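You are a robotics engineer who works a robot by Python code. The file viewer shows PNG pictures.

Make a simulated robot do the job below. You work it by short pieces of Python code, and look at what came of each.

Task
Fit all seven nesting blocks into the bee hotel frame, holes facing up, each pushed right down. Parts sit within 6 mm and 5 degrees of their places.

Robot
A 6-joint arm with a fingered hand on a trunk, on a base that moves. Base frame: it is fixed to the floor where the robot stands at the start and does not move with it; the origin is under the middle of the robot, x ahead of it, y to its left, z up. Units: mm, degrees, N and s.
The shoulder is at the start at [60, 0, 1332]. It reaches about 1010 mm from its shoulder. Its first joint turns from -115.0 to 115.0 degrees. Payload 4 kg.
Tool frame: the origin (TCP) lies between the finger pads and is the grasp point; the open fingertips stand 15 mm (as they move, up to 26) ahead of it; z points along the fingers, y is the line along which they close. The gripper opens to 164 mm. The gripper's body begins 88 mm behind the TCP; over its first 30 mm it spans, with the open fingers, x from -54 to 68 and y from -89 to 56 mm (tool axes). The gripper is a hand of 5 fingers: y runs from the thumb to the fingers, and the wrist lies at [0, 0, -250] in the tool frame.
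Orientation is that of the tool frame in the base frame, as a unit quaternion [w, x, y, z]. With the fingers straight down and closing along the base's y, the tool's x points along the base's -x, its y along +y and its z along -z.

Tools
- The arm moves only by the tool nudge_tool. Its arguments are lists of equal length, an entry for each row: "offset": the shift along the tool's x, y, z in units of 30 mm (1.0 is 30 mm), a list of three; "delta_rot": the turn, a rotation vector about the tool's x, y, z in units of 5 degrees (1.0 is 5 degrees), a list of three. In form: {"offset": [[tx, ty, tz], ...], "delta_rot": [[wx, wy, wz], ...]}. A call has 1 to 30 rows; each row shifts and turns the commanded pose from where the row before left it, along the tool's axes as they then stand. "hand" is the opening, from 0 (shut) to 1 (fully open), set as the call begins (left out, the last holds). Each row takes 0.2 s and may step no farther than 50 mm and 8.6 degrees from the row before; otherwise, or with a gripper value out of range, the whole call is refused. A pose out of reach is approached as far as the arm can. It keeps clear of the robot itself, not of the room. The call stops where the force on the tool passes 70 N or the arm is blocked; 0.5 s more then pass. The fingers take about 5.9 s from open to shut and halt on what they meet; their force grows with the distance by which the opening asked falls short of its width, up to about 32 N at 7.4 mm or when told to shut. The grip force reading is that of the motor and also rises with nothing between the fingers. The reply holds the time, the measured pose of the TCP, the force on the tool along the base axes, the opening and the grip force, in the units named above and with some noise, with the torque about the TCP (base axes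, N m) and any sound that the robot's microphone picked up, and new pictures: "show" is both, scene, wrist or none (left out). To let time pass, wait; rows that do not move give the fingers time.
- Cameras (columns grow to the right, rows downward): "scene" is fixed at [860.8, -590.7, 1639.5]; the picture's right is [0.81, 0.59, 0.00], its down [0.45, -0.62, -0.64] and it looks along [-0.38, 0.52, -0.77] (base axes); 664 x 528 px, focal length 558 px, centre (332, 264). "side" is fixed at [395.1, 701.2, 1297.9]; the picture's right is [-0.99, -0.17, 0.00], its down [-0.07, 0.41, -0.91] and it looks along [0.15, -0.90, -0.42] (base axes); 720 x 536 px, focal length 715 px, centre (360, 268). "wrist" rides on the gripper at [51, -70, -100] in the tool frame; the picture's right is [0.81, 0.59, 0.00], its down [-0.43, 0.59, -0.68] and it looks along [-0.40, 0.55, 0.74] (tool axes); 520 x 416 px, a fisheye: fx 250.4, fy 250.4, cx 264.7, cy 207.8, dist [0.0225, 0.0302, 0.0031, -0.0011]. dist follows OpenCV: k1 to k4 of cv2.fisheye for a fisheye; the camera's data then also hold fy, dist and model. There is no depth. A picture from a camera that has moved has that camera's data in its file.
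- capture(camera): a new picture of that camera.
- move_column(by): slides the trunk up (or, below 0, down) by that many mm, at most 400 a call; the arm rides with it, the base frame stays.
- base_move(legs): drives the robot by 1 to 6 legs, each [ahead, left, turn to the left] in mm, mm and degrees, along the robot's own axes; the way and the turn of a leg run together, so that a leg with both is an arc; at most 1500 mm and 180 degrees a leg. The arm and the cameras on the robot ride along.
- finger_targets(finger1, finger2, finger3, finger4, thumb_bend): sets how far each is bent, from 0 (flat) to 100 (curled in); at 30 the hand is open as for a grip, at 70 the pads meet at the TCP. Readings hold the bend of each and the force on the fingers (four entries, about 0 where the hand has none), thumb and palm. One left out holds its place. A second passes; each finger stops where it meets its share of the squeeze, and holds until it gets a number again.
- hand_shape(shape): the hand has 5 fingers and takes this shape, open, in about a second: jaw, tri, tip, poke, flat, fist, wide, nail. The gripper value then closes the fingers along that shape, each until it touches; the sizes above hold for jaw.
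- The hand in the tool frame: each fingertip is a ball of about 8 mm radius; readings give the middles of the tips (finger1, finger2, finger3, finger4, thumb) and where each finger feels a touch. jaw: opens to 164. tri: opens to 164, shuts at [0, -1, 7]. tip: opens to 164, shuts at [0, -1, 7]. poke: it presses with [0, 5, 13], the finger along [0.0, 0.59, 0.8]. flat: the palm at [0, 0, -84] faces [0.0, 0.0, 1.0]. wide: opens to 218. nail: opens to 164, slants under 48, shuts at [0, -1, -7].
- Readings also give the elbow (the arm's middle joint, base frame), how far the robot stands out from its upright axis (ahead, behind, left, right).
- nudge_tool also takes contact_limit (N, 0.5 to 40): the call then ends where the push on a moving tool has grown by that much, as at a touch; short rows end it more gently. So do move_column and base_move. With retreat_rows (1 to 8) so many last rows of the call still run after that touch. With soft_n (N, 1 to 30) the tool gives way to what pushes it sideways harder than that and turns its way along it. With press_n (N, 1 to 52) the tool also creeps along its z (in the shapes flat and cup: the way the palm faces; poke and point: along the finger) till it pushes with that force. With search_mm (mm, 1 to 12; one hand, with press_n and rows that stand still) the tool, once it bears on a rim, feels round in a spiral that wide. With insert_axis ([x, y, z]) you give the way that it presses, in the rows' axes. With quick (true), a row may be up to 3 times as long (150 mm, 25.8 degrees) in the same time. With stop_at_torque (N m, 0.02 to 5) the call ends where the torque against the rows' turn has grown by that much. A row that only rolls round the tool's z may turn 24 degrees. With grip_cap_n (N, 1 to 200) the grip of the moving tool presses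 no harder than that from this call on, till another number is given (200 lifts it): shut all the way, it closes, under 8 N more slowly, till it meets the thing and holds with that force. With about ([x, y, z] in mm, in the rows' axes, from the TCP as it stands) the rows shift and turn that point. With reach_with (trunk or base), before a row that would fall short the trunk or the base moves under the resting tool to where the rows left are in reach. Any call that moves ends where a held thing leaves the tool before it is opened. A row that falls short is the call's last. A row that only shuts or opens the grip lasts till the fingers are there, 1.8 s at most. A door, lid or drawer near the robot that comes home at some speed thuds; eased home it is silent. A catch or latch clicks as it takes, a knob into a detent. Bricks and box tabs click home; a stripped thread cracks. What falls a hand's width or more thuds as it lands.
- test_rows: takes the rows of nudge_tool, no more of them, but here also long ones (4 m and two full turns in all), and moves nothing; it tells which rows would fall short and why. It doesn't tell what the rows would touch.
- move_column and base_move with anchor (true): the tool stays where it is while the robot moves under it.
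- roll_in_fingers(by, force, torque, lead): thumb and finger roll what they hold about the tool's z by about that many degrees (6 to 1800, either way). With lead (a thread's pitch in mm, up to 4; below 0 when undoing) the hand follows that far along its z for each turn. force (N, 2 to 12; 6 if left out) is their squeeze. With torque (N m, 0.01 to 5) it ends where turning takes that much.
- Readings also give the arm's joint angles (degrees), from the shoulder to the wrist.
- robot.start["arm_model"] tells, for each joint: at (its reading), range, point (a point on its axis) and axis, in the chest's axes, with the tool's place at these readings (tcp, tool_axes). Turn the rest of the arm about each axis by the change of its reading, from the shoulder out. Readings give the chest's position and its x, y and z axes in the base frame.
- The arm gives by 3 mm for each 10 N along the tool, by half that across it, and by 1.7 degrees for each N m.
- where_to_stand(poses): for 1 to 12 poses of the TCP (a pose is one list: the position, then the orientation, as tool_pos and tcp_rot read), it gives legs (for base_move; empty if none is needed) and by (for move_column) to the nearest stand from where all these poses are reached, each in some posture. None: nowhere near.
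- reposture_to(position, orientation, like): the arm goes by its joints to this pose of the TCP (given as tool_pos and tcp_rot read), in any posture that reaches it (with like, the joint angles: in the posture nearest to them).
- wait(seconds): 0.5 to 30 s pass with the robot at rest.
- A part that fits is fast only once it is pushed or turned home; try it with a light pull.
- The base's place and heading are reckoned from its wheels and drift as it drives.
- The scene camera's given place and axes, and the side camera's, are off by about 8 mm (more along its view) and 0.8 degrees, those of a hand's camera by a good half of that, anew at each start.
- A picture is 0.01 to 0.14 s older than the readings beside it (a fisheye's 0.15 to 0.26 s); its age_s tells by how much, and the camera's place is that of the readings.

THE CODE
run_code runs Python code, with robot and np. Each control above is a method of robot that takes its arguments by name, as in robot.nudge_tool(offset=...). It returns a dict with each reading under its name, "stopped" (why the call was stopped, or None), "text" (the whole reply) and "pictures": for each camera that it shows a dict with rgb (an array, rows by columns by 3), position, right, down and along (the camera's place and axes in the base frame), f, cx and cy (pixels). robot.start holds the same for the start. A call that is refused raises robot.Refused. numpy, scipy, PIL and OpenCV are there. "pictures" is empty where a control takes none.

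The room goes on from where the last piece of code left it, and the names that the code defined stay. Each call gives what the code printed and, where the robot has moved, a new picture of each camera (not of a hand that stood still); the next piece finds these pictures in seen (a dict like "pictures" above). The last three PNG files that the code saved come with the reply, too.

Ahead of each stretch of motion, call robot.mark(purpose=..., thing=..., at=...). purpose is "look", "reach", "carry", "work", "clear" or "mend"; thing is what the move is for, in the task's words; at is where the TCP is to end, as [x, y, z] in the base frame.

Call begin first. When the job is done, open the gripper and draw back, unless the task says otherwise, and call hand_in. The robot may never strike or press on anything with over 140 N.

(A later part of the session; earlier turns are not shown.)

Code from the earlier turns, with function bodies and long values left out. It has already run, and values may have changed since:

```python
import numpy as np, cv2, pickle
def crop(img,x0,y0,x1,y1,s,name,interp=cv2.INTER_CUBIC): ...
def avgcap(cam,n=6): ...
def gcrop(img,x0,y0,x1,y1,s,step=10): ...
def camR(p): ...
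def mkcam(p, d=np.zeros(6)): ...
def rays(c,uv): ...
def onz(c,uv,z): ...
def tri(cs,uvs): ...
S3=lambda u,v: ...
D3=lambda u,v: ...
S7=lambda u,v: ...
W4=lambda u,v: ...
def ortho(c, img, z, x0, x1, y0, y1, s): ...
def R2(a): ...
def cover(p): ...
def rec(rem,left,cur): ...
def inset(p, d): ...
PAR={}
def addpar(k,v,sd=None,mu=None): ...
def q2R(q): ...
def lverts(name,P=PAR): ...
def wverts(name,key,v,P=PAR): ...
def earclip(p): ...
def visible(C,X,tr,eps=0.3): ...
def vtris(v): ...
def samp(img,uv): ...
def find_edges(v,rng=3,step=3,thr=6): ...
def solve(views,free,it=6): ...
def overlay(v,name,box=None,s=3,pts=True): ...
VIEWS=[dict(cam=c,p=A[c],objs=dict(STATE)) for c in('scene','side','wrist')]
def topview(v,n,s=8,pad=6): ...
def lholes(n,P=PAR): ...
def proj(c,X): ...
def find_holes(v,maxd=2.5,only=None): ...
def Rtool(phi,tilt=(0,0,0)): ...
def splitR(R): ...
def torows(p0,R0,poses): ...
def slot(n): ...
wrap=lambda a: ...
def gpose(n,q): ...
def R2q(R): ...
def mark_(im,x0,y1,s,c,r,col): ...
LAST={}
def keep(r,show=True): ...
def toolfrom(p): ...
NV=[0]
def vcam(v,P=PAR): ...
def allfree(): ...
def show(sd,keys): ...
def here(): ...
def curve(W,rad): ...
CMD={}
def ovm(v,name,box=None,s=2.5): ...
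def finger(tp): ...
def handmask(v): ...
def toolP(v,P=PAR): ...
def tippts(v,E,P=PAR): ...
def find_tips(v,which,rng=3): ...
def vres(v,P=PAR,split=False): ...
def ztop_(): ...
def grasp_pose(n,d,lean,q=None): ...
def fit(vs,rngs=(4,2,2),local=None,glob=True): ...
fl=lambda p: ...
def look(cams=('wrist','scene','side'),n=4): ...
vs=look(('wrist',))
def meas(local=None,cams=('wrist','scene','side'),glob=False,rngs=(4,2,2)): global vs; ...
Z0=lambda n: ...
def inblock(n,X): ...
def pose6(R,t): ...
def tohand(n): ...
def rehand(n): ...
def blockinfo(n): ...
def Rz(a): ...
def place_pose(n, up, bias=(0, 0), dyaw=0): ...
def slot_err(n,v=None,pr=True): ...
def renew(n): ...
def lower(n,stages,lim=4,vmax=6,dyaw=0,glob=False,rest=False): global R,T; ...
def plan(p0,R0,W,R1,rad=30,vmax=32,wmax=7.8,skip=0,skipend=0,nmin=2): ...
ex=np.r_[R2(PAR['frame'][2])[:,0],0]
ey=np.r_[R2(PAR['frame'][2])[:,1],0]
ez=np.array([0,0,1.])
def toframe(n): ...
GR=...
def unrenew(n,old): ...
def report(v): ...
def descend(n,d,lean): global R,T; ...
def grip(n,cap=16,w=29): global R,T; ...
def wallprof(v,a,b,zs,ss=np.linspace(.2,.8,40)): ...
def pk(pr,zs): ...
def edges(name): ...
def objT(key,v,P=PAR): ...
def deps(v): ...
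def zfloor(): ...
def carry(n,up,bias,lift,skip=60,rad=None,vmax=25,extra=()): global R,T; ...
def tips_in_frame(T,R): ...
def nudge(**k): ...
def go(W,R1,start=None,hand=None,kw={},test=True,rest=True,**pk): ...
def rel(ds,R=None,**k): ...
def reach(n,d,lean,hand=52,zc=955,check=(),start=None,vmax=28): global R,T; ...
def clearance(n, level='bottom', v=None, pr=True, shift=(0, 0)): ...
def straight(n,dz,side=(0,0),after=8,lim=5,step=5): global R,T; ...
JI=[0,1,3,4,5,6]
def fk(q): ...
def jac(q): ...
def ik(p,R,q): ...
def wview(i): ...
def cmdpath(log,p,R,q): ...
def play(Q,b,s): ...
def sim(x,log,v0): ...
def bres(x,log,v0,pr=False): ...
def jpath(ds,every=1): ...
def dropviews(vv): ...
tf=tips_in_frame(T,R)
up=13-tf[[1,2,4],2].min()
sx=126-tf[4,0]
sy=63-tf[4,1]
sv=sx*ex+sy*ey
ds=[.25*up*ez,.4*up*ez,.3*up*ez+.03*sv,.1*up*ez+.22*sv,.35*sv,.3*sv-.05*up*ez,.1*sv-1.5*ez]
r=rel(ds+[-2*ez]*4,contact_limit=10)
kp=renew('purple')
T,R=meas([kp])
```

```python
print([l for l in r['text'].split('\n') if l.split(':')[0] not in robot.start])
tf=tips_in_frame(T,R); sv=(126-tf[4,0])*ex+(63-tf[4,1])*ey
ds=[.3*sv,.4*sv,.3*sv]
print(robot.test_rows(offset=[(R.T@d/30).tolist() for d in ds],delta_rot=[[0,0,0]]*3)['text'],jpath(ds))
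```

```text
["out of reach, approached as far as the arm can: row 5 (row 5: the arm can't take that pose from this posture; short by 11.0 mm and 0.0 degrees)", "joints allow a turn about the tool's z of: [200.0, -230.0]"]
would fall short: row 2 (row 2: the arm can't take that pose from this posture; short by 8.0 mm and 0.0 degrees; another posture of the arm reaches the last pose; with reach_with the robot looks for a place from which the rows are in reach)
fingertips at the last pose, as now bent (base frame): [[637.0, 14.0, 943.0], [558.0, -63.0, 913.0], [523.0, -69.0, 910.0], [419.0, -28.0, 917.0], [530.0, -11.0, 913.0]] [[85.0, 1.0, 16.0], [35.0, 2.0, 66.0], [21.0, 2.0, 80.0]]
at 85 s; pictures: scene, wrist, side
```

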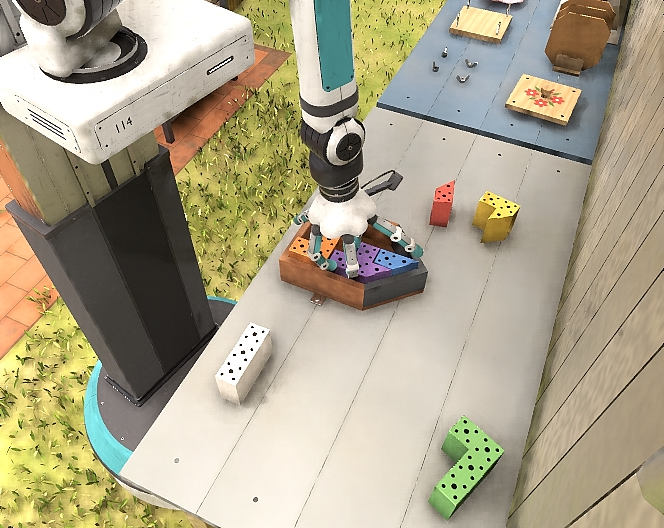

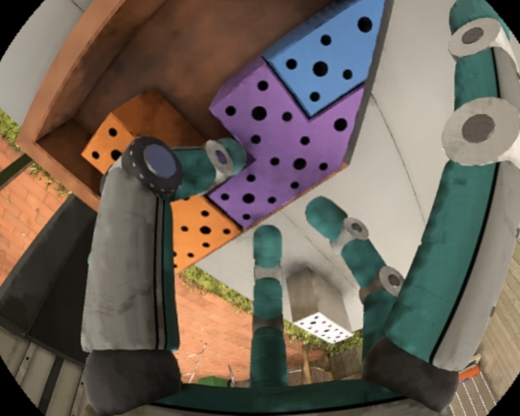

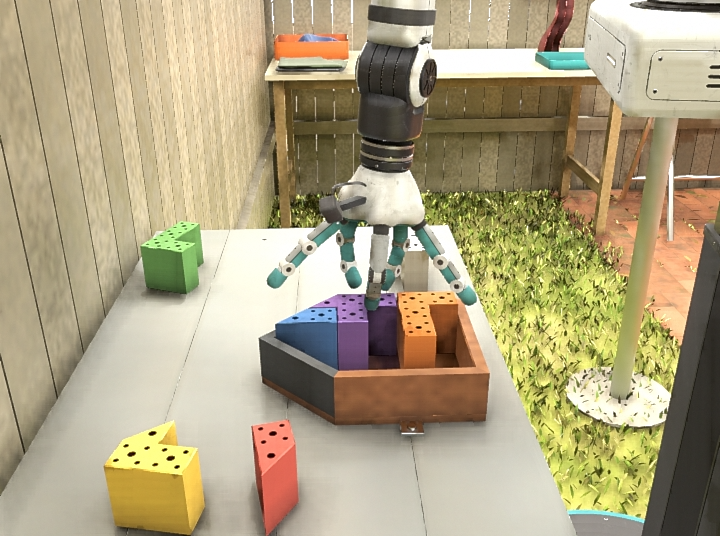

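```python
def wristplan(dp,R1,n,bump=0):
    q0=np.array(LAST['joint angles'])[JI]; p0,R0=fk(q0); g=q0.copy(); g[5]+=g[3]; g[3]=0; g[4]=15; q1=ik(p0+dp,R1,g); ps=[]
    for s in np.arange(1,n+1)/n:
        q=q0+s*(q1-q0); q[4]=q0[4]+np.sqrt(s)*(q1[4]-q0[4])*(.55+.45*s*s); pt=p0+s*dp+bump*np.sin(np.pi*s)*ez
        for _ in range(5): p,R_,J=jac(q); q[:3]+=np.linalg.solve(J[:3,:3],pt-p)
        ps.append(fk(q))
    print(q0,q1); return torows(p0,R0,ps)
def fpos(x,y,z): return np.r_[PAR['frame'][:2],zfloor()+PAR['H'][0]]+x*ex+y*ey+z*ez
R1=Rtool(-78); tgt=fpos(126,32,6+13); rows=wristplan(tgt-T,R1,10,5)
tx=robot.test_rows(**rows)['text']; print(tx); assert tx.startswith('every row')
r=keep(nudge(**rows)); print(r['joint angles']); CMD.update(p=tgt,R=R1)
T,R=meas([kp]); tf=tips_in_frame(T,R); print(tf.round(1).tolist())
assert np.linalg.norm(T-tgt)<4
r=rel([-2*ez]*5,contact_limit=10)
kp=renew('purple'); T,R=meas([kp]); slot_err('purple'); print(tips_in_frame(T,R).round(1).tolist(),LAST['joint angles']); clearance('purple')
```

```text
[-20.5  42.3 132.  127.8   1.3 -27.9] [-22.67  44.65 123.06   0.14  12.33 100.53]
every row is in reach
fingertips at the last pose, as now bent (base frame): [[639.0, 18.0, 928.0], [560.0, -62.0, 910.0], [525.0, -70.0, 911.0], [421.0, -30.0, 927.0], [530.0, -11.0, 911.0]]
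t 87.1 stop None pos [537.0, -40.6, 917.5] phi -77.60 tilt [0. 0.] F [-0.5, 0.1, 0.0] M [-0.02, 0.02, -0.04] w 44.7 gf 0.1 [0.0, 0.0, 0.0, 0.0, 0.0, 0.1]
[-22.7, 44.6, 0.0, 123.3, 0.1, 11.9, 100.3]
  wrist edges 524 0.13 {'white': (1, 0.17), 'orange': (7, 0.14), 'purple': (11, 0.05), 'blue': (6, 0.08)}
  scene edges 431 0.13 {'purple': (5, 0.13)}
  side edges 740 0.22 {}
tool [536.44 -42.45 917.55] phi -77.95 [0.73 0.09] nz [-1.41  1.11  0.11  0.78  0.14 -0.32] | vs aim [-0.11  0.51 -0.75] [0.73 0.09 0.05]
purple_in25 [ 581.8     6.79 -168.43] +- [0.06 0.07 0.06]
[[237.9, 69.7, 29.9], [143.7, 8.9, 11.2], [108.2, 7.1, 12.1], [15.0, 68.6, 27.4], [126.2, 63.5, 11.9]]
t 88.5 stop stopped in row 4: the force on the tool changed by as much as was asked; the commanded pose now lies on the row's line, as far along as the tool got pos [538.0, -40.6, 916.8] phi -77.71 tilt [ 0.01 -0.11] F [0.4, -0.5, 0.6] M [0.01, 0.0, -0.01] w 45.8 gf 0.1 [0.0, 0.1, 0.1, 0.0, 0.8, 0.1]
  wrist edges 531 0.13 {'white': (1, 0.06), 'orange': (5, 0.15), 'purple': (10, 0.05), 'blue': (6, 0.05)}
  scene edges 430 0.13 {}
  side edges 739 0.25 {'white': (1, 0.29), 'purple': (1, 0.14)}
tool [538.49 -41.02 916.39] phi -77.68 [ 0.13 -0.07] nz [ 1.33  0.64 -0.03  0.13  0.06  0.11] | vs aim [ 1.95  1.93 -1.91] [ 0.13 -0.07  0.32]
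purple_in26 [ 581.73    6.84 -168.39] +- [0.07 0.07 0.06]
  purple bottom off [ 0.78 -0.12  0.  ] top off [ 0.78 -0.12  0.  ] rot [ 0.    0.   -0.41]
[[240.0, 71.3, 28.3], [146.1, 9.9, 10.3], [110.0, 7.8, 11.4], [17.1, 69.2, 25.8], [128.4, 64.4, 10.5]] [-22.7, 44.9, 0.0, 123.1, 0.4, 11.9, 100.2]
  gaps bottom {'orange': 2.33, 'blue': 1.08, 'roof-y': 0.06, 'wall-y': 0.71}
at 88 s; pictures: scene, wrist, side
```

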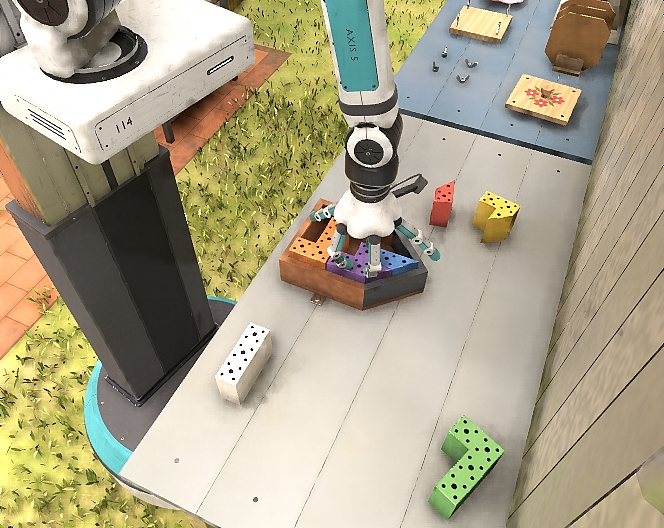

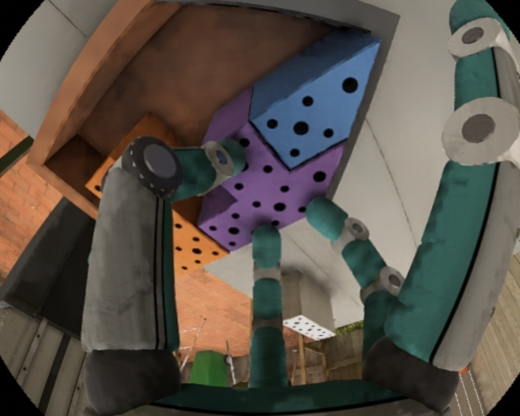

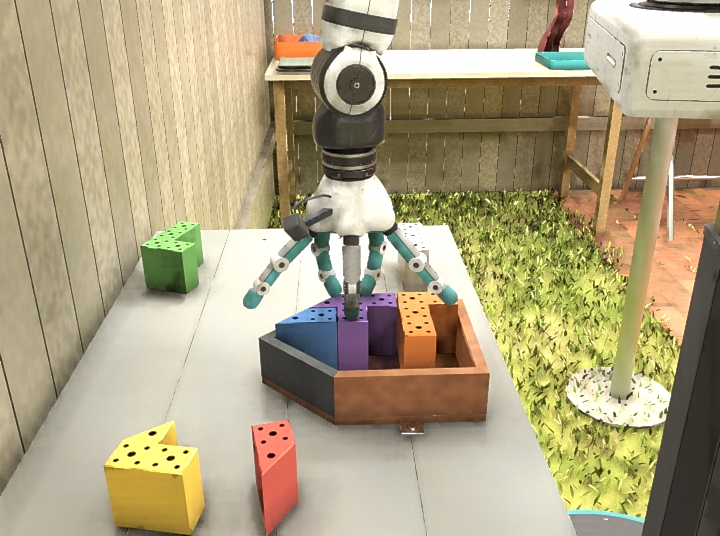

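```python
dropviews([wview(NV[0]-1)])
reach('yellow',8.5,4,check=['purple','blue','orange'],zc=958)
```

```text
t 93.8 stop None pos [648.2, 245.3, 913.3] phi 90.34 tilt [-0.24  4.36] F [0.4, -0.1, -0.1] M [-0.01, -0.01, 0.0] w 51.8 gf 0.0 [0.1, 0.1, 0.0, 0.1, 0.1, 0.0]
  rest F [0.0, -0.6, -0.7] M [0.02, 0.03, -0.02]
  rows 25 aim [649.57 245.   914.51]
  wrist edges 259 0.13 {'red': (5, 0.08), 'yellow': (10, 0.05)}
  scene edges 505 0.13 {}
  side edges 626 0.13 {'yellow': (4, 0.2)}
tool [648.71 242.27 912.47] phi 90.33 [-0.32  4.36] nz [-0.57 -1.32 -0.28  0.03  0.06  0.04] | vs aim [-0.86 -2.73 -2.05] [-0.29  0.36 -0.3 ]
yellow_t27 [626.94 187.5    0.6 ] +- [0.07 0.07 0.07]
purple_in26 [ 581.73    6.85 -168.35] +- [0.09 0.12 0.11]
blue_in16 [ 616.81   15.04 -167.73] +- [0.14 0.22 0.28]
orange_in7 [397.38   4.12 -78.26] +- [0.06 0.09 0.07]
moved by [ 0.1  -0.3  -0.04]
  purple bottom off [ 0.81 -0.15  0.  ] top off [ 0.81 -0.15  0.  ] rot [ 0.    0.   -0.38]
  blue bottom off [ 1.23 -0.02  0.  ] top off [ 1.23 -0.02  0.  ] rot [0.   0.   0.25]
  orange bottom off [-0.59 -0.88  0.  ] top off [-0.59 -0.88  0.  ] rot [ 0.    0.   -0.28]
at 94 s; pictures: scene, wrist, side, a.png
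```

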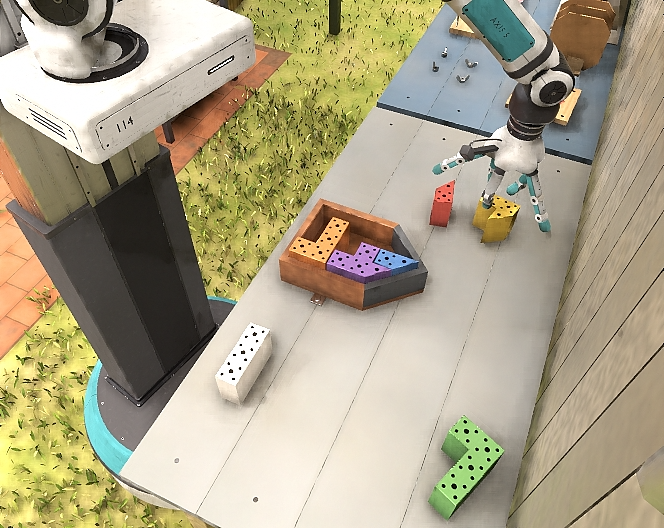

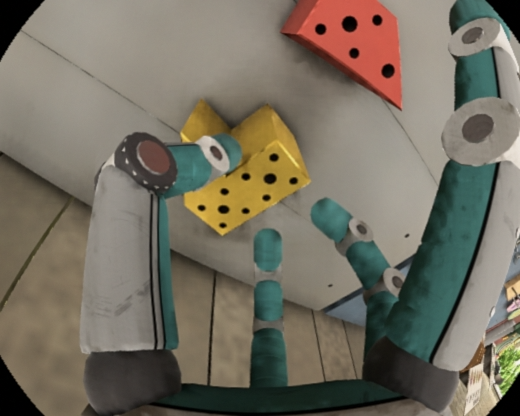

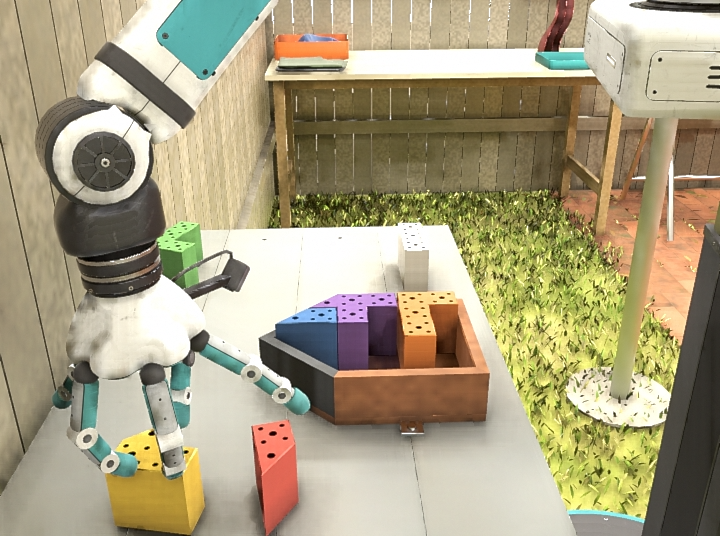

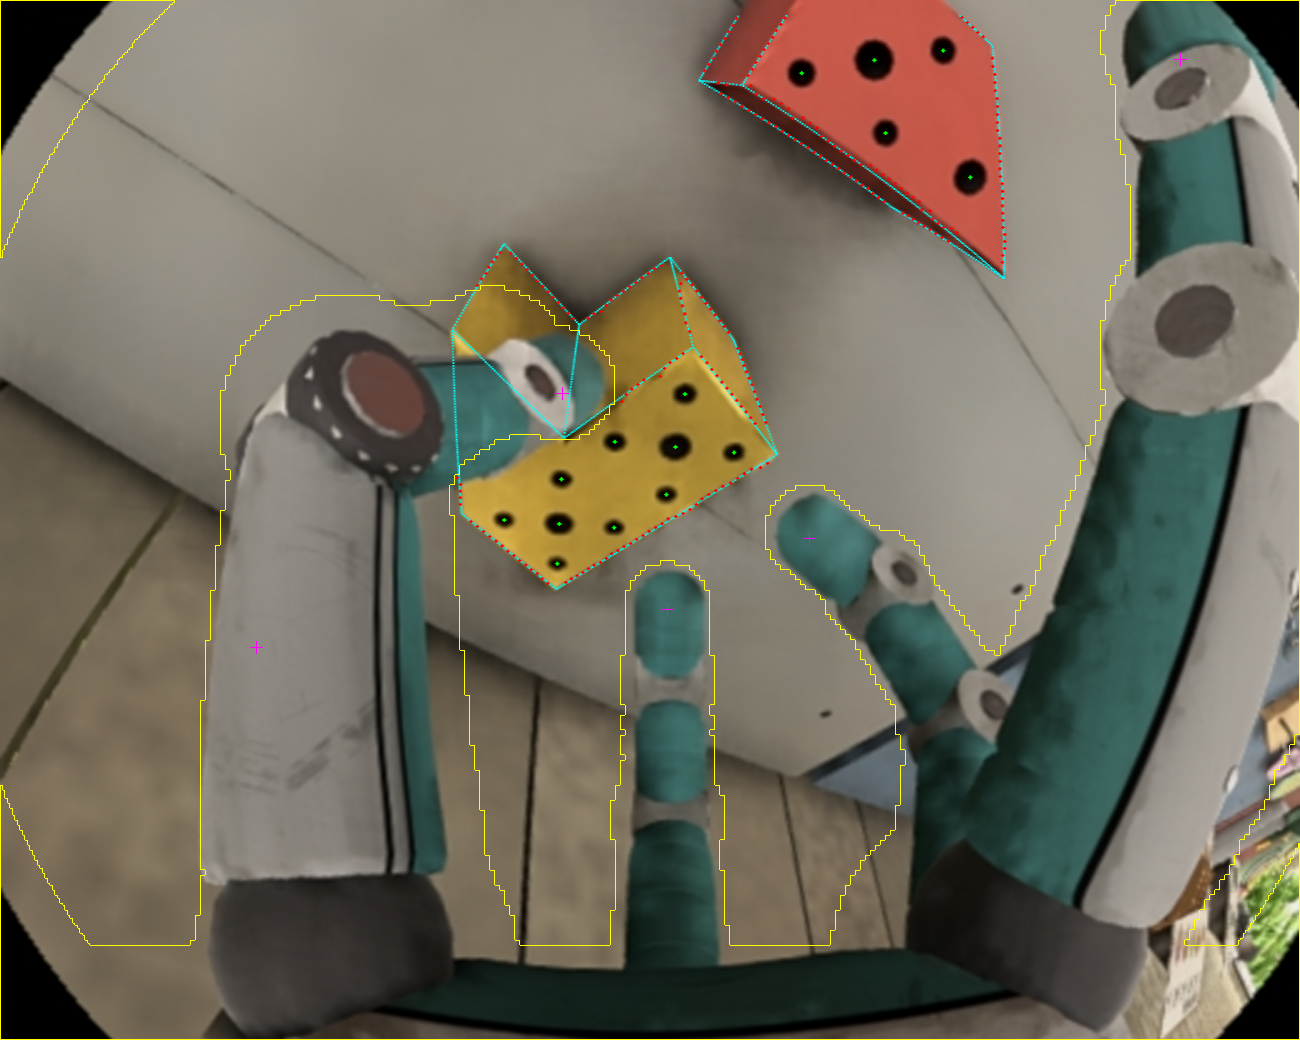

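```python
GR['yellow']=(23.5,57.1,90)
def descend(n,d,lean,cap=18):
    global T,R
    G,RG=grasp_pose(n,d,lean)
    r=go([G+[0,0,19],G],RG,start=toolP(vs[0]),vmax=8,rad=3,skipend=19,kw=dict(contact_limit=5,grip_cap_n=cap),rest=False)
    T,R=meas(); tp=inblock(n,np.array(LAST['fingertips'])@R.T+T); print(tp.round(1).tolist()); return r,tp
def grip3(n):
    global T,R
    r=keep(robot.finger_targets(finger1=0,finger2=70,finger3=70,finger4=0,thumb_bend=70)); keep(robot.wait(seconds=.5)); print(LAST['fingertips'],LAST['bend'])
    k=tohand(n); T,R=meas([k],rngs=(5,3,2,2)); blockinfo(n)
r,tp=descend('yellow',8.5,4)
assert not r['stopped'] and np.linalg.norm(T-CMD['p'])<2.0
grip3('yellow')
```

```text
t 96.0 stop None pos [650.0, 246.6, 887.0] phi 90.80 tilt [-0.03  3.9 ] F [0.1, 0.0, 0.4] M [-0.04, -0.02, -0.01] w 51.8 gf 0.1 [0.0, 0.0, 0.0, 0.1, 0.0, 0.1]
  rows 6 aim [650.07 245.01 886.51]
  wrist edges 259 0.15 {'red': (5, 0.14), 'yellow': (10, 0.06)}
  scene edges 500 0.13 {}
  side edges 645 0.24 {}
tool [650.49 244.62 889.13] phi 90.96 [-0.06  3.97] nz [ 0.5  -1.16  3.15  0.01  0.09  0.13] | vs aim [ 0.43 -0.39  2.62] [ 0.01 -0.03  0.32]
[[-86.4, 18.6, 18.8], [3.9, 84.2, -5.8], [43.9, 84.3, -7.4], [135.8, 20.9, 1.2], [24.0, 22.7, -7.4]]
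Traceback (most recent call last):
  File "code45", line 13, in <module>
    assert not r['stopped'] and np.linalg.norm(T-CMD['p'])<2.0
           ^^^^^^^^^^^^^^^^^^^^^^^^^^^^^^^^^^^^^^^^^^^^^^^^^^^
AssertionError
at 96 s; pictures: scene, wrist, side
```

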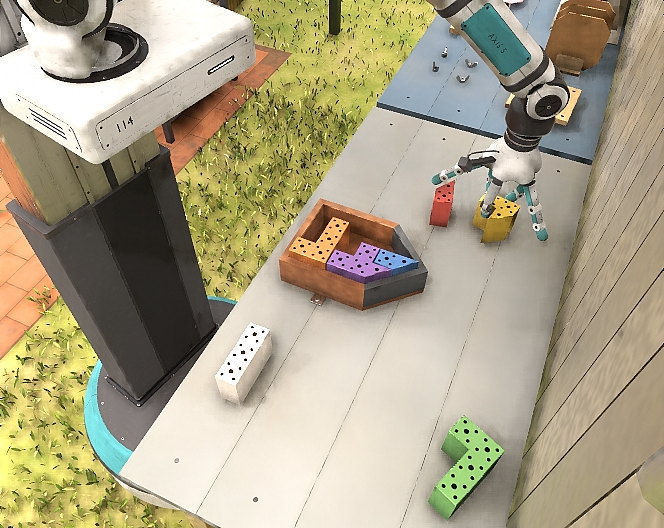

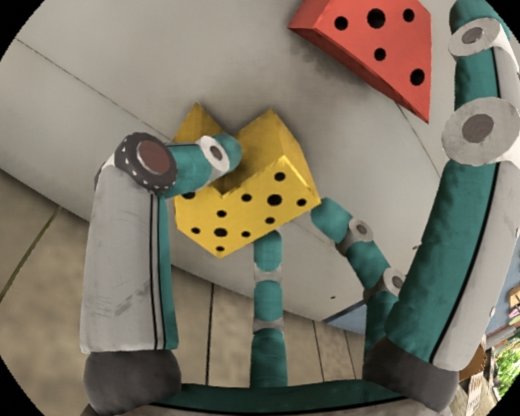

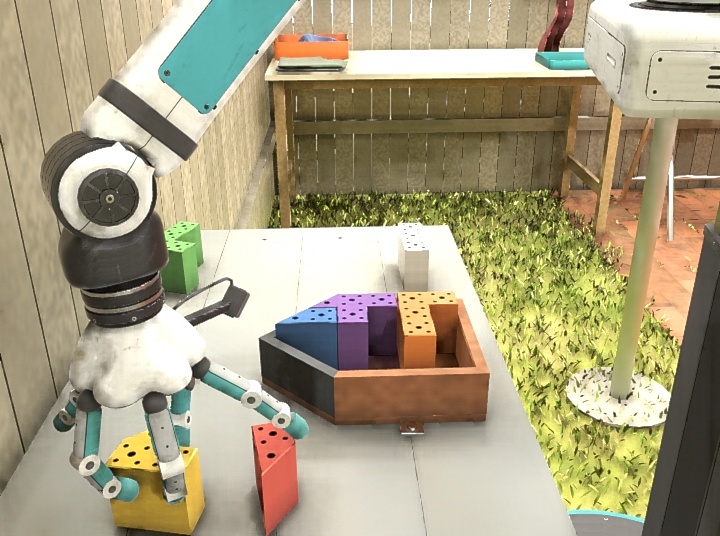

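```python
dropviews(vs); grip3('yellow')
```

```text
t 97.2 stop None pos [650.6, 247.0, 888.5] phi 90.80 tilt [-0.14  3.9 ] F [-0.4, -1.8, 5.9] M [-0.05, -0.03, 0.02] w 97.2 gf 7.1 [0.0, 2.8, 3.2, 0.0, 8.0, 0.0]
t 97.7 stop None pos [650.7, 247.1, 889.0] phi 90.80 tilt [-0.14  3.9 ] F [-0.4, -2.1, 6.0] M [-0.02, 0.01, -0.04] w 97.3 gf 10.6 [0.1, 4.7, 5.1, 0.1, 12.0, 0.0]
[[108.9, -35.2, -9.3], [15.9, 24.7, 12.2], [-15.3, 24.4, 11.5], [-111.5, -36.6, -9.9], [-0.4, -21.8, 12.8]] [9.0, 58.0, 58.0, 0.0, 70.0]
  wrist edges 251 0.13 {'red': (5, 0.05), 'yellow': (9, 0.07)}
  scene edges 504 0.13 {}
  side edges 636 0.13 {'yellow': (3, 0.27)}
tool [650.94 244.04 889.77] phi 90.83 [-0.06  3.94] nz [ 0.86 -1.83  0.28  0.02 -0.02  0.1 ] | vs aim [ 0.88 -0.97  3.26] [-0.   -0.06  0.19]
yellow_h28 [-25.69 -52.17  -0.29  -1.07  -3.96  -1.66] +- [0.08 0.06 0.08 0.07 0.06 0.08]
 block [626.07 189.44 823.4 ] [-0.24 -0.02 -1.74] tips [[7.5, 77.4, -10.2], [38.7, 77.7, -11.7], [24.6, 31.3, -13.3]]
at 98 s; pictures: scene, wrist, side
```

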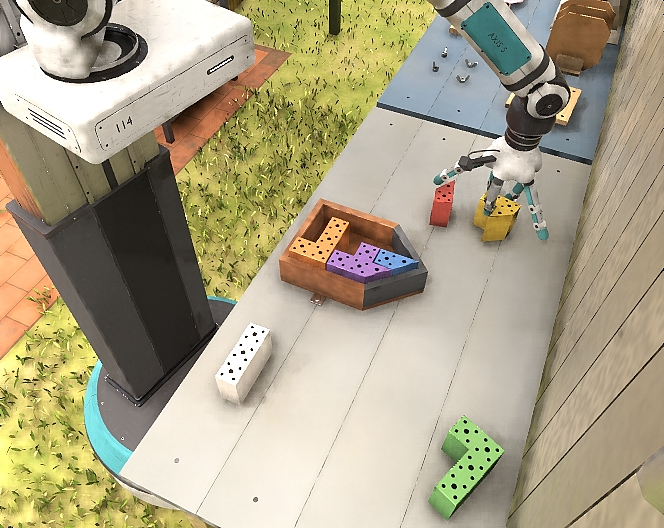

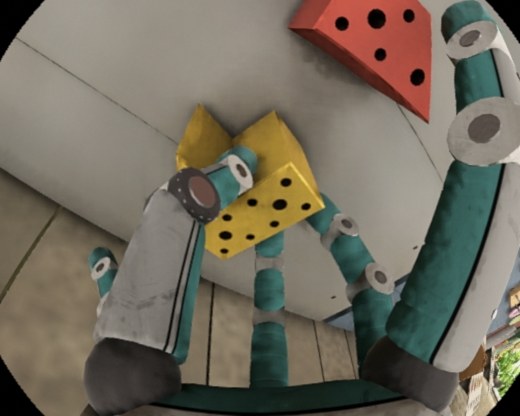

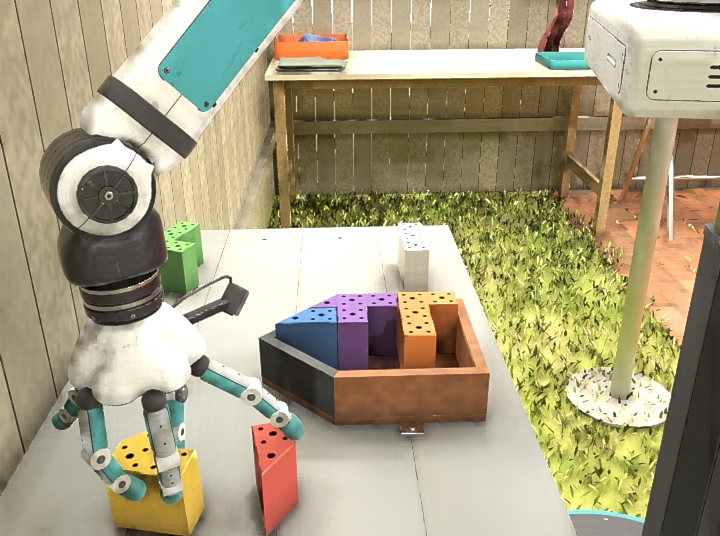

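```python
robot.mark(purpose='carry',thing='yellow nesting block',at=fl(place_pose('yellow',0)[0]))
r=rel([3*ez,5*ez,5*ez,0*ez,0*ez]); print(r['fingertips'],r['bend']); CMD['p']=T+13*ez
k=rehand('yellow'); T,R=meas([k],rngs=(8,5,3,2,2)); blockinfo('yellow')
```

```text
t 99.0 stop None pos [650.0, 246.9, 898.7] phi 90.80 tilt [-0.03  4.01] F [0.2, 1.1, -1.5] M [-0.01, 0.03, 0.01] w 97.8 gf 16.3 [0.0, 8.2, 8.4, 0.0, 16.4, 0.0]
[[108.9, -35.2, -9.3], [16.3, 30.9, 13.6], [-16.3, 30.2, 12.8], [-111.5, -36.6, -9.9], [-0.1, -14.5, 9.2]] [9.0, 55.0, 56.0, 0.0, 69.0]
  wrist edges 266 0.21 {'red': (5, 0.99), 'yellow': (9, 0.05)}
  scene edges 497 0.13 {}
  side edges 637 0.17 {'yellow': (4, 0.39)}
tool [650.63 245.08 900.04] phi 90.82 [-0.3   4.48] nz [-0.13 -0.21 -0.41 -0.29  0.5   0.11] | vs aim [-0.31  1.03 -2.73] [-0.24  0.48  0.18]
yellow_h29 [-25.19 -43.01   9.4   -0.29  -2.99 -10.73] +- [0.08 0.07 0.08 0.06 0.06 0.08]
 block [625.27 188.81 844.94] [  0.53   1.49 -10.99] tips [[7.3, 77.0, -9.2], [39.9, 76.7, -10.2], [24.1, 31.8, -14.2]]
at 99 s; pictures: scene, wrist, side
```

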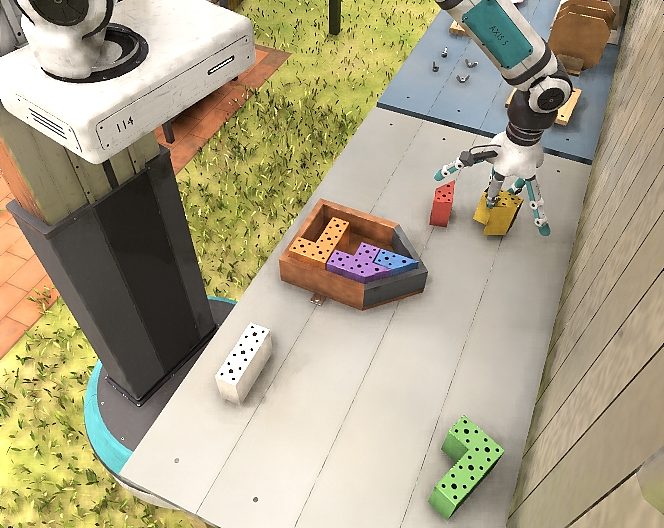

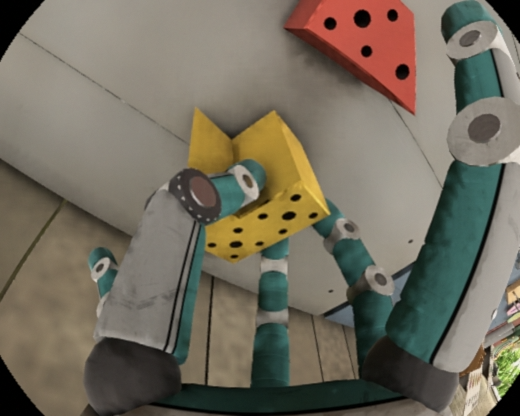

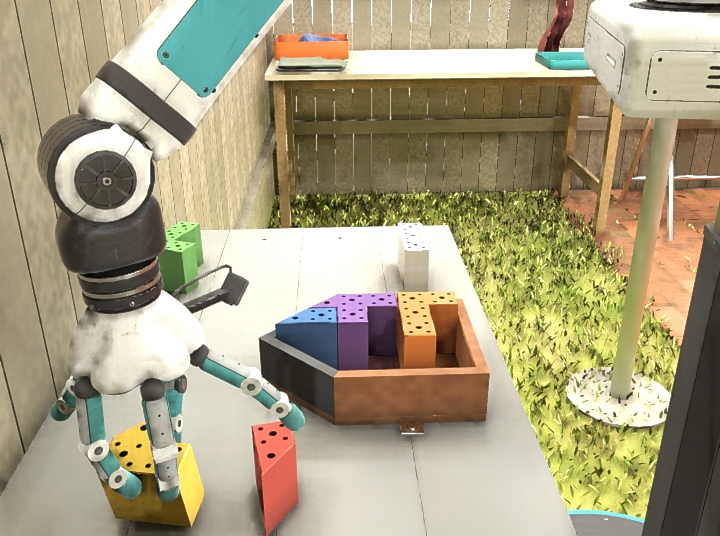

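```python
dropviews(vs)
for i in range(2):
    r=keep(robot.wait(seconds=.7)); print(r['fingertips'],r['bend'],r.get('touch'))
    k=rehand('yellow'); T,R=meas([k],rngs=(6,4,3,2,2)); blockinfo('yellow')
```

```text
t 99.7 stop None pos [650.0, 246.9, 898.7] phi 90.80 tilt [-0.03  4.01] F [-0.2, 0.1, -1.0] M [0.01, 0.03, 0.0] w 97.8 gf 16.4 [0.1, 8.2, 8.4, 0.0, 16.4, 0.0]
[[108.9, -35.2, -9.3], [16.3, 30.9, 13.6], [-16.3, 30.2, 12.8], [-111.5, -36.6, -9.9], [-0.1, -14.5, 9.2]] [9.0, 55.0, 56.0, 0.0, 69.0] [None, [16.2, 24.5, 12.8], [-15.9, 24.4, 12.0], None, [-0.2, -10.3, 9.2]]
  wrist edges 251 0.13 {'red': (5, 0.04), 'yellow': (9, 0.06)}
  scene edges 499 0.13 {}
  side edges 641 0.13 {'yellow': (4, 0.32)}
tool [650.92 244.04 899.67] phi 90.75 [-0.01  4.02] nz [ 0.15 -1.25 -0.8  -0.01  0.05  0.03] | vs aim [-0.02 -0.   -3.11] [0.04 0.02 0.11]
yellow_h30 [-25.01 -42.84   9.18  -0.25  -2.99 -10.72] +- [0.08 0.07 0.07 0.07 0.06 0.07]
 block [626.09 188.27 843.85] [  0.51   1.03 -10.69] tips [[7.2, 76.8, -9.1], [39.8, 76.4, -10.1], [24.0, 31.6, -14.0]]
t 100.4 stop None pos [650.0, 246.9, 898.7] phi 90.80 tilt [-0.03  4.01] F [0.5, -0.2, -1.3] M [-0.01, 0.01, -0.03] w 97.8 gf 16.7 [0.0, 8.2, 8.4, 0.0, 16.4, 0.1]
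[[108.9, -35.2, -9.3], [16.3, 30.9, 13.6], [-16.3, 30.2, 12.8], [-111.5, -36.6, -9.9], [-0.1, -14.5, 9.2]] [9.0, 55.0, 56.0, 0.0, 69.0] [None, [16.5, 25.4, 12.2], [-16.1, 24.8, 12.0], None, [0.0, -10.8, 9.7]]
  wrist edges 257 0.13 {'red': (5, 0.05), 'yellow': (9, 0.07)}
  scene edges 499 0.13 {}
  side edges 642 0.14 {'yellow': (4, 0.32)}
tool [650.94 244.06 899.63] phi 90.74 [0.01 4.03] nz [ 0.17 -1.24 -0.84  0.01  0.06  0.02] | vs aim [-0.    0.01 -3.14] [0.06 0.03 0.1 ]
yellow_h31 [-25.02 -42.86   9.19  -0.25  -2.99 -10.71] +- [0.08 0.07 0.07 0.07 0.06 0.07]
 block [626.08 188.3  843.81] [  0.49   1.03 -10.67] tips [[7.2, 76.8, -9.1], [39.8, 76.4, -10.1], [24.0, 31.6, -14.0]]
at 100 s; pictures: scene, wrist, side
```

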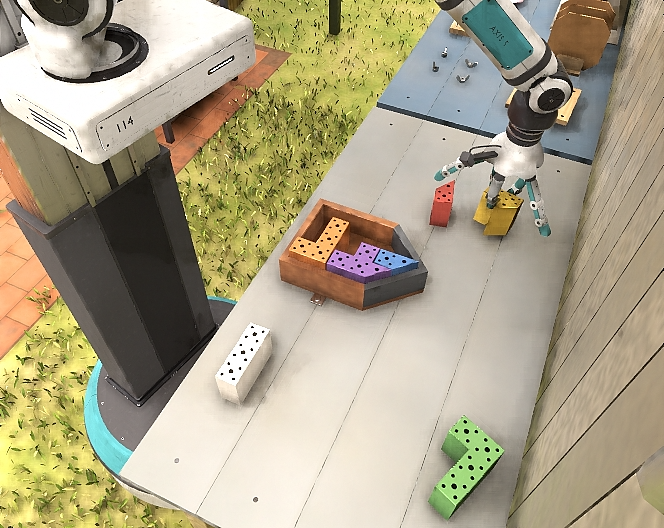

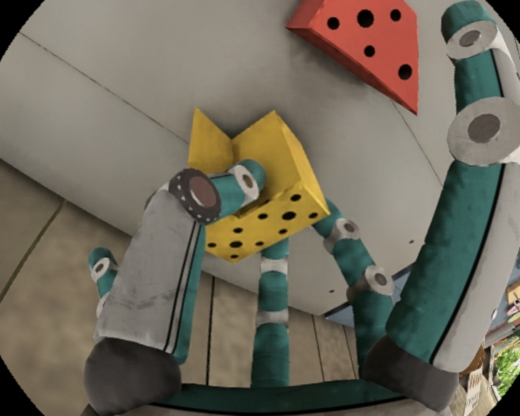

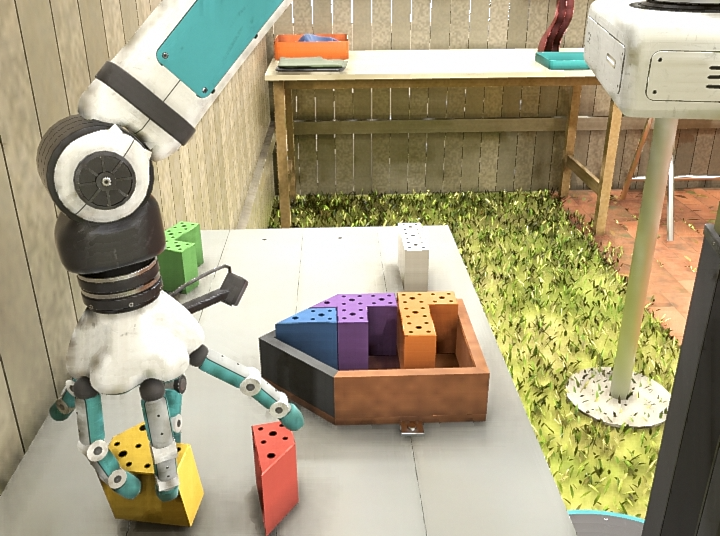

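```python
Pp,Rp=place_pose('yellow',0,(.5,.4)); tf=tips_in_frame(Pp,Rp); print(tf.round(1).tolist(),ik(Pp,Rp,[-30,45,120,0,20,-150]))
assert tf[0,2]>2
carry('yellow',77,(-1.5,1.5),92,skip=45,rad=[(30,50),(45,20)]); clearance('yellow')
```

```text
[[173.7, -11.6, 5.8], [103.2, 79.4, -9.1], [103.6, 112.0, -10.1], [172.1, 208.6, -5.0], [148.4, 96.2, -14.0]] [ -30.83   53.28  107.84    1.26   30.01 -162.89]
t 104.4 stop None pos [528.8, 26.4, 972.8] phi -167.36 tilt [-5.46  9.52] F [1.0, -0.8, -1.4] M [-0.04, -0.04, 0.02] w 97.8 gf 16.1 [0.1, 8.3, 8.3, 0.1, 16.4, 0.0]
  rest F [0.3, -0.6, -0.1] M [-0.02, -0.03, 0.02]
  rows 18 aim [530.56  22.9  974.  ]
  wrist edges 467 0.2 {'orange': (17, 0.11), 'purple': (16, 0.06), 'blue': (6, 0.03), 'red': (6, 0.05), 'yellow': (9, 0.06)}
  scene edges 446 0.13 {}
  side edges 634 0.15 {}
tool [530.28  24.84 974.01] phi -167.54 [-5.45  9.45] nz [ 1.59  0.01 -0.66 -0.15 -0.06 -0.01] | vs aim [-0.28  1.95  0.01] [-0.29 -0.4  -0.05]
yellow_h32 [-25.21 -42.84   9.56  -0.32  -3.09 -10.96] +- [0.07 0.06 0.09 0.06 0.06 0.08]
 block [579.33   9.89 909.21] [101.89   0.28  -0.57] tips [[7.7, 77.0, -8.7], [39.8, 76.6, -10.2], [24.1, 31.8, -14.3]]
  yellow bottom off [-0.58  3.04 77.2 ] top off [-1.26  3.37 77.19] rot [-0.28 -0.57 -0.14]
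  gaps bottom {'purple': 4.18, 'blue': 5.05, 'wall+y': -2.12, 'roof+y': -0.8}
at 105 s; pictures: scene, wrist, side, a.png
```

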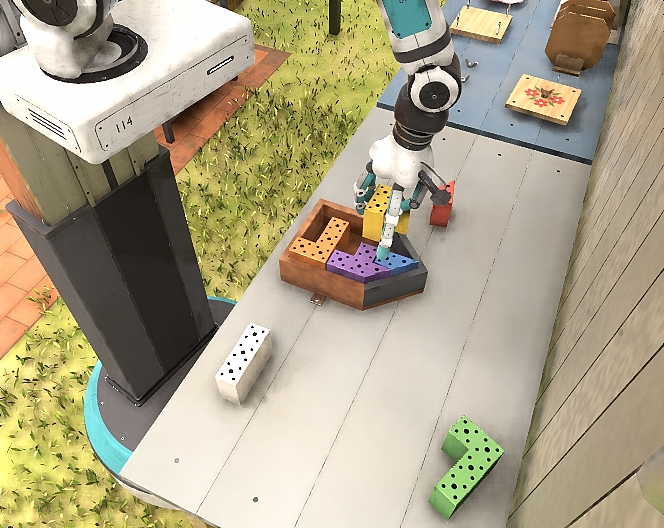

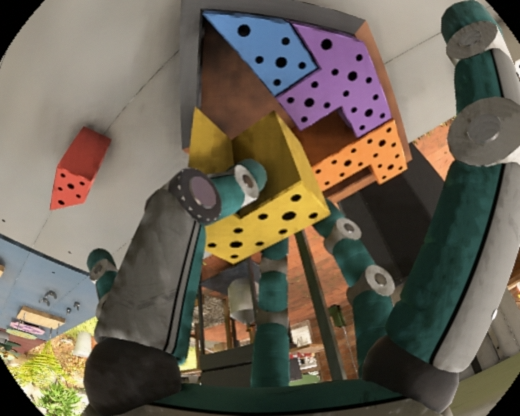

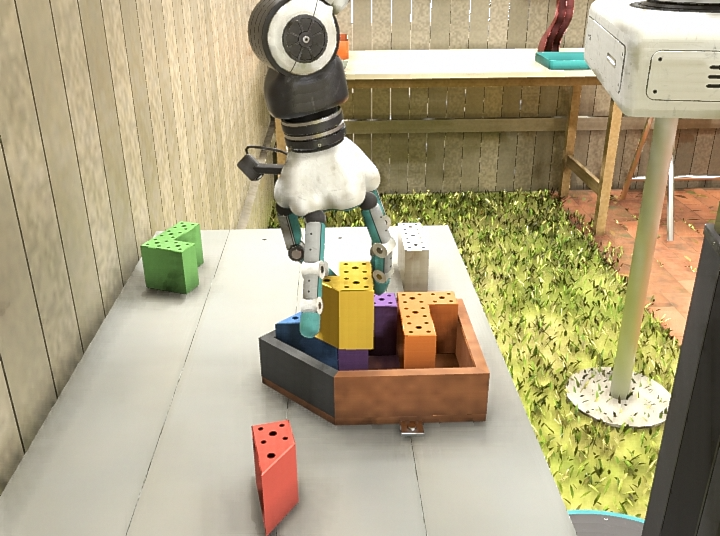

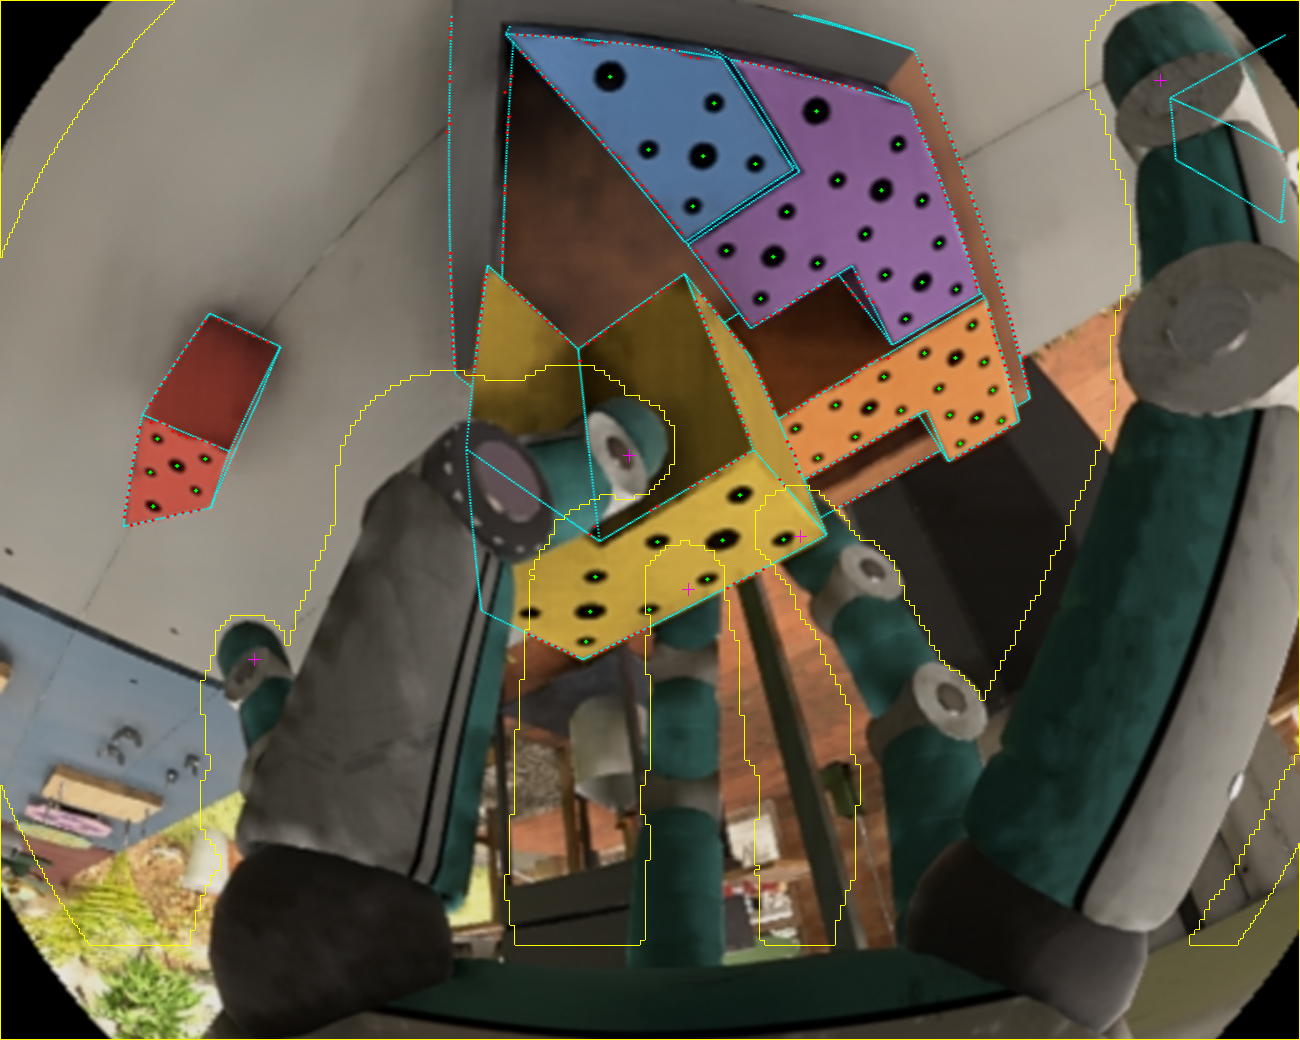

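```python
D=lower('yellow',[(66,(-1.2,1.6)),(57,(-1.2,-.3)),(54,(-1.2,-.3))],vmax=4,lim=3,rest=True); c=clearance('yellow')
```

```text
t 106.8 stop None pos [529.5, 21.7, 949.7] phi -167.36 tilt [-4.8  10.16] F [0.2, -1.4, -1.5] M [0.03, 0.0, -0.04] w 97.8 gf 16.3 [0.1, 8.2, 8.3, 0.0, 16.5, 0.1]
  rest F [1.1, -0.3, -0.3] M [-0.01, 0.01, 0.0]
  rows 8 aim [531.1   21.27 950.78]
  wrist edges 489 0.21 {'orange': (16, 0.13), 'purple': (16, 0.06), 'blue': (6, 0.03), 'red': (6, 0.06), 'yellow': (9, 0.06)}
  scene edges 427 0.13 {}
  side edges 625 0.13 {}
tool [530.58  20.81 950.66] phi -167.47 [-4.86 10.12] nz [ 0.95  0.1   0.67 -0.04 -0.04  0.04] | vs aim [-0.52 -0.46 -0.12] [ 0.44  0.05 -0.16]
yellow_h33 [-25.25 -42.84   9.56  -0.32  -3.16 -10.98] +- [0.06 0.06 0.1  0.06 0.07 0.08]
  yellow bottom off [-1.7  -0.09 54.  ] top off [-1.77 -0.7  54.  ] rot [ 0.51 -0.06 -0.17]
  gaps bottom {'purple': 1.06, 'blue': 4.11, 'wall+y': 0.99, 'roof+y': 2.19}
at 107 s; pictures: scene, wrist, side
```

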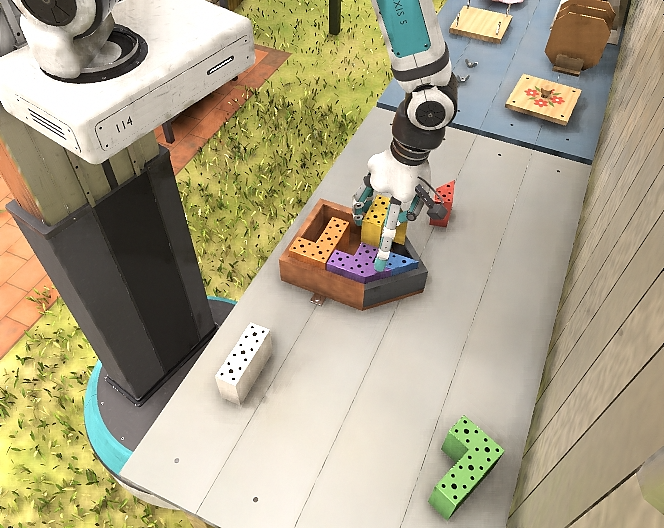

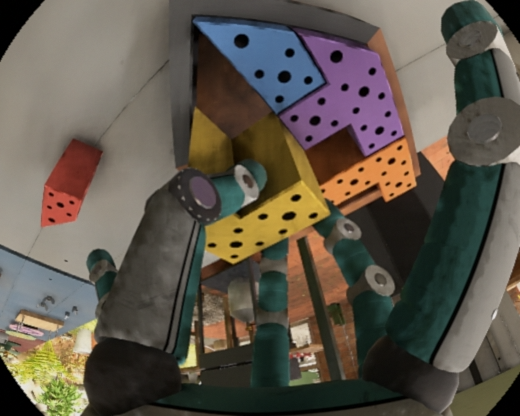

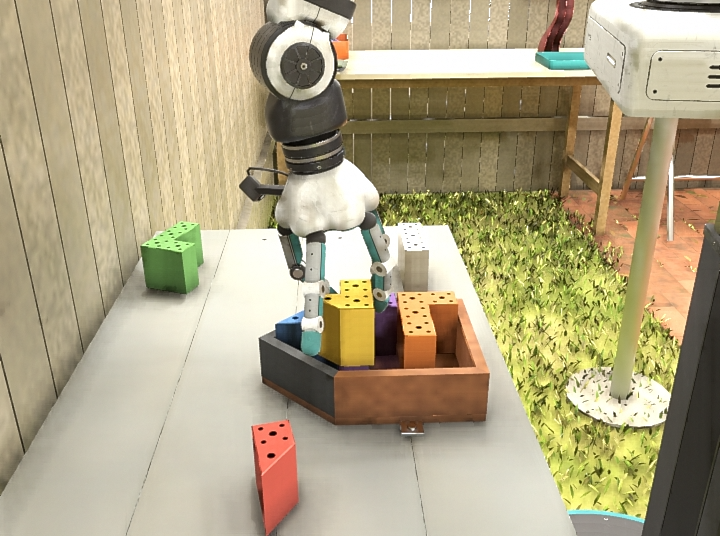

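```python
r,D=straight('yellow',46,(1.5,.6))
```

```text
t 109.8 stop None pos [530.2, 23.7, 905.8] phi -167.36 tilt [-4.8  10.16] F [-0.4, 0.7, -1.3] M [-0.02, 0.03, 0.0] w 97.8 gf 16.6 [0.0, 8.2, 8.3, 0.1, 16.5, 0.0]
[0.09, -0.09, -1.38]
  wrist edges 560 0.24 {'orange': (10, 0.21), 'purple': (16, 0.04), 'blue': (6, 0.03), 'red': (6, 0.06), 'yellow': (8, 0.06)}
  scene edges 418 0.13 {}
  side edges 596 0.23 {}
tool [532.09  22.59 905.2 ] phi -167.47 [-4.86 10.13] nz [ 1.02 -0.52  0.49 -0.08 -0.1   0.14] | vs aim [0.17 0.88 0.55] [-0.01  0.01 -0.  ]
yellow_h34 [-25.07 -42.79   9.59  -0.29  -2.8  -10.91] +- [0.07 0.07 0.11 0.07 0.09 0.09]
  yellow bottom off [-0.05  1.03  8.41] top off [-0.03  0.84  8.41] rot [ 0.16  0.01 -0.08]
  gaps bottom {'purple': 2.15, 'blue': 3.15, 'wall+y': -0.09, 'roof+y': 0.26}
[[173.0, -11.2, 13.2], [102.6, 80.4, -0.5], [103.0, 112.6, -1.6], [171.4, 210.3, 5.2], [147.8, 96.8, -5.9]]
at 110 s; pictures: scene, wrist, side
```

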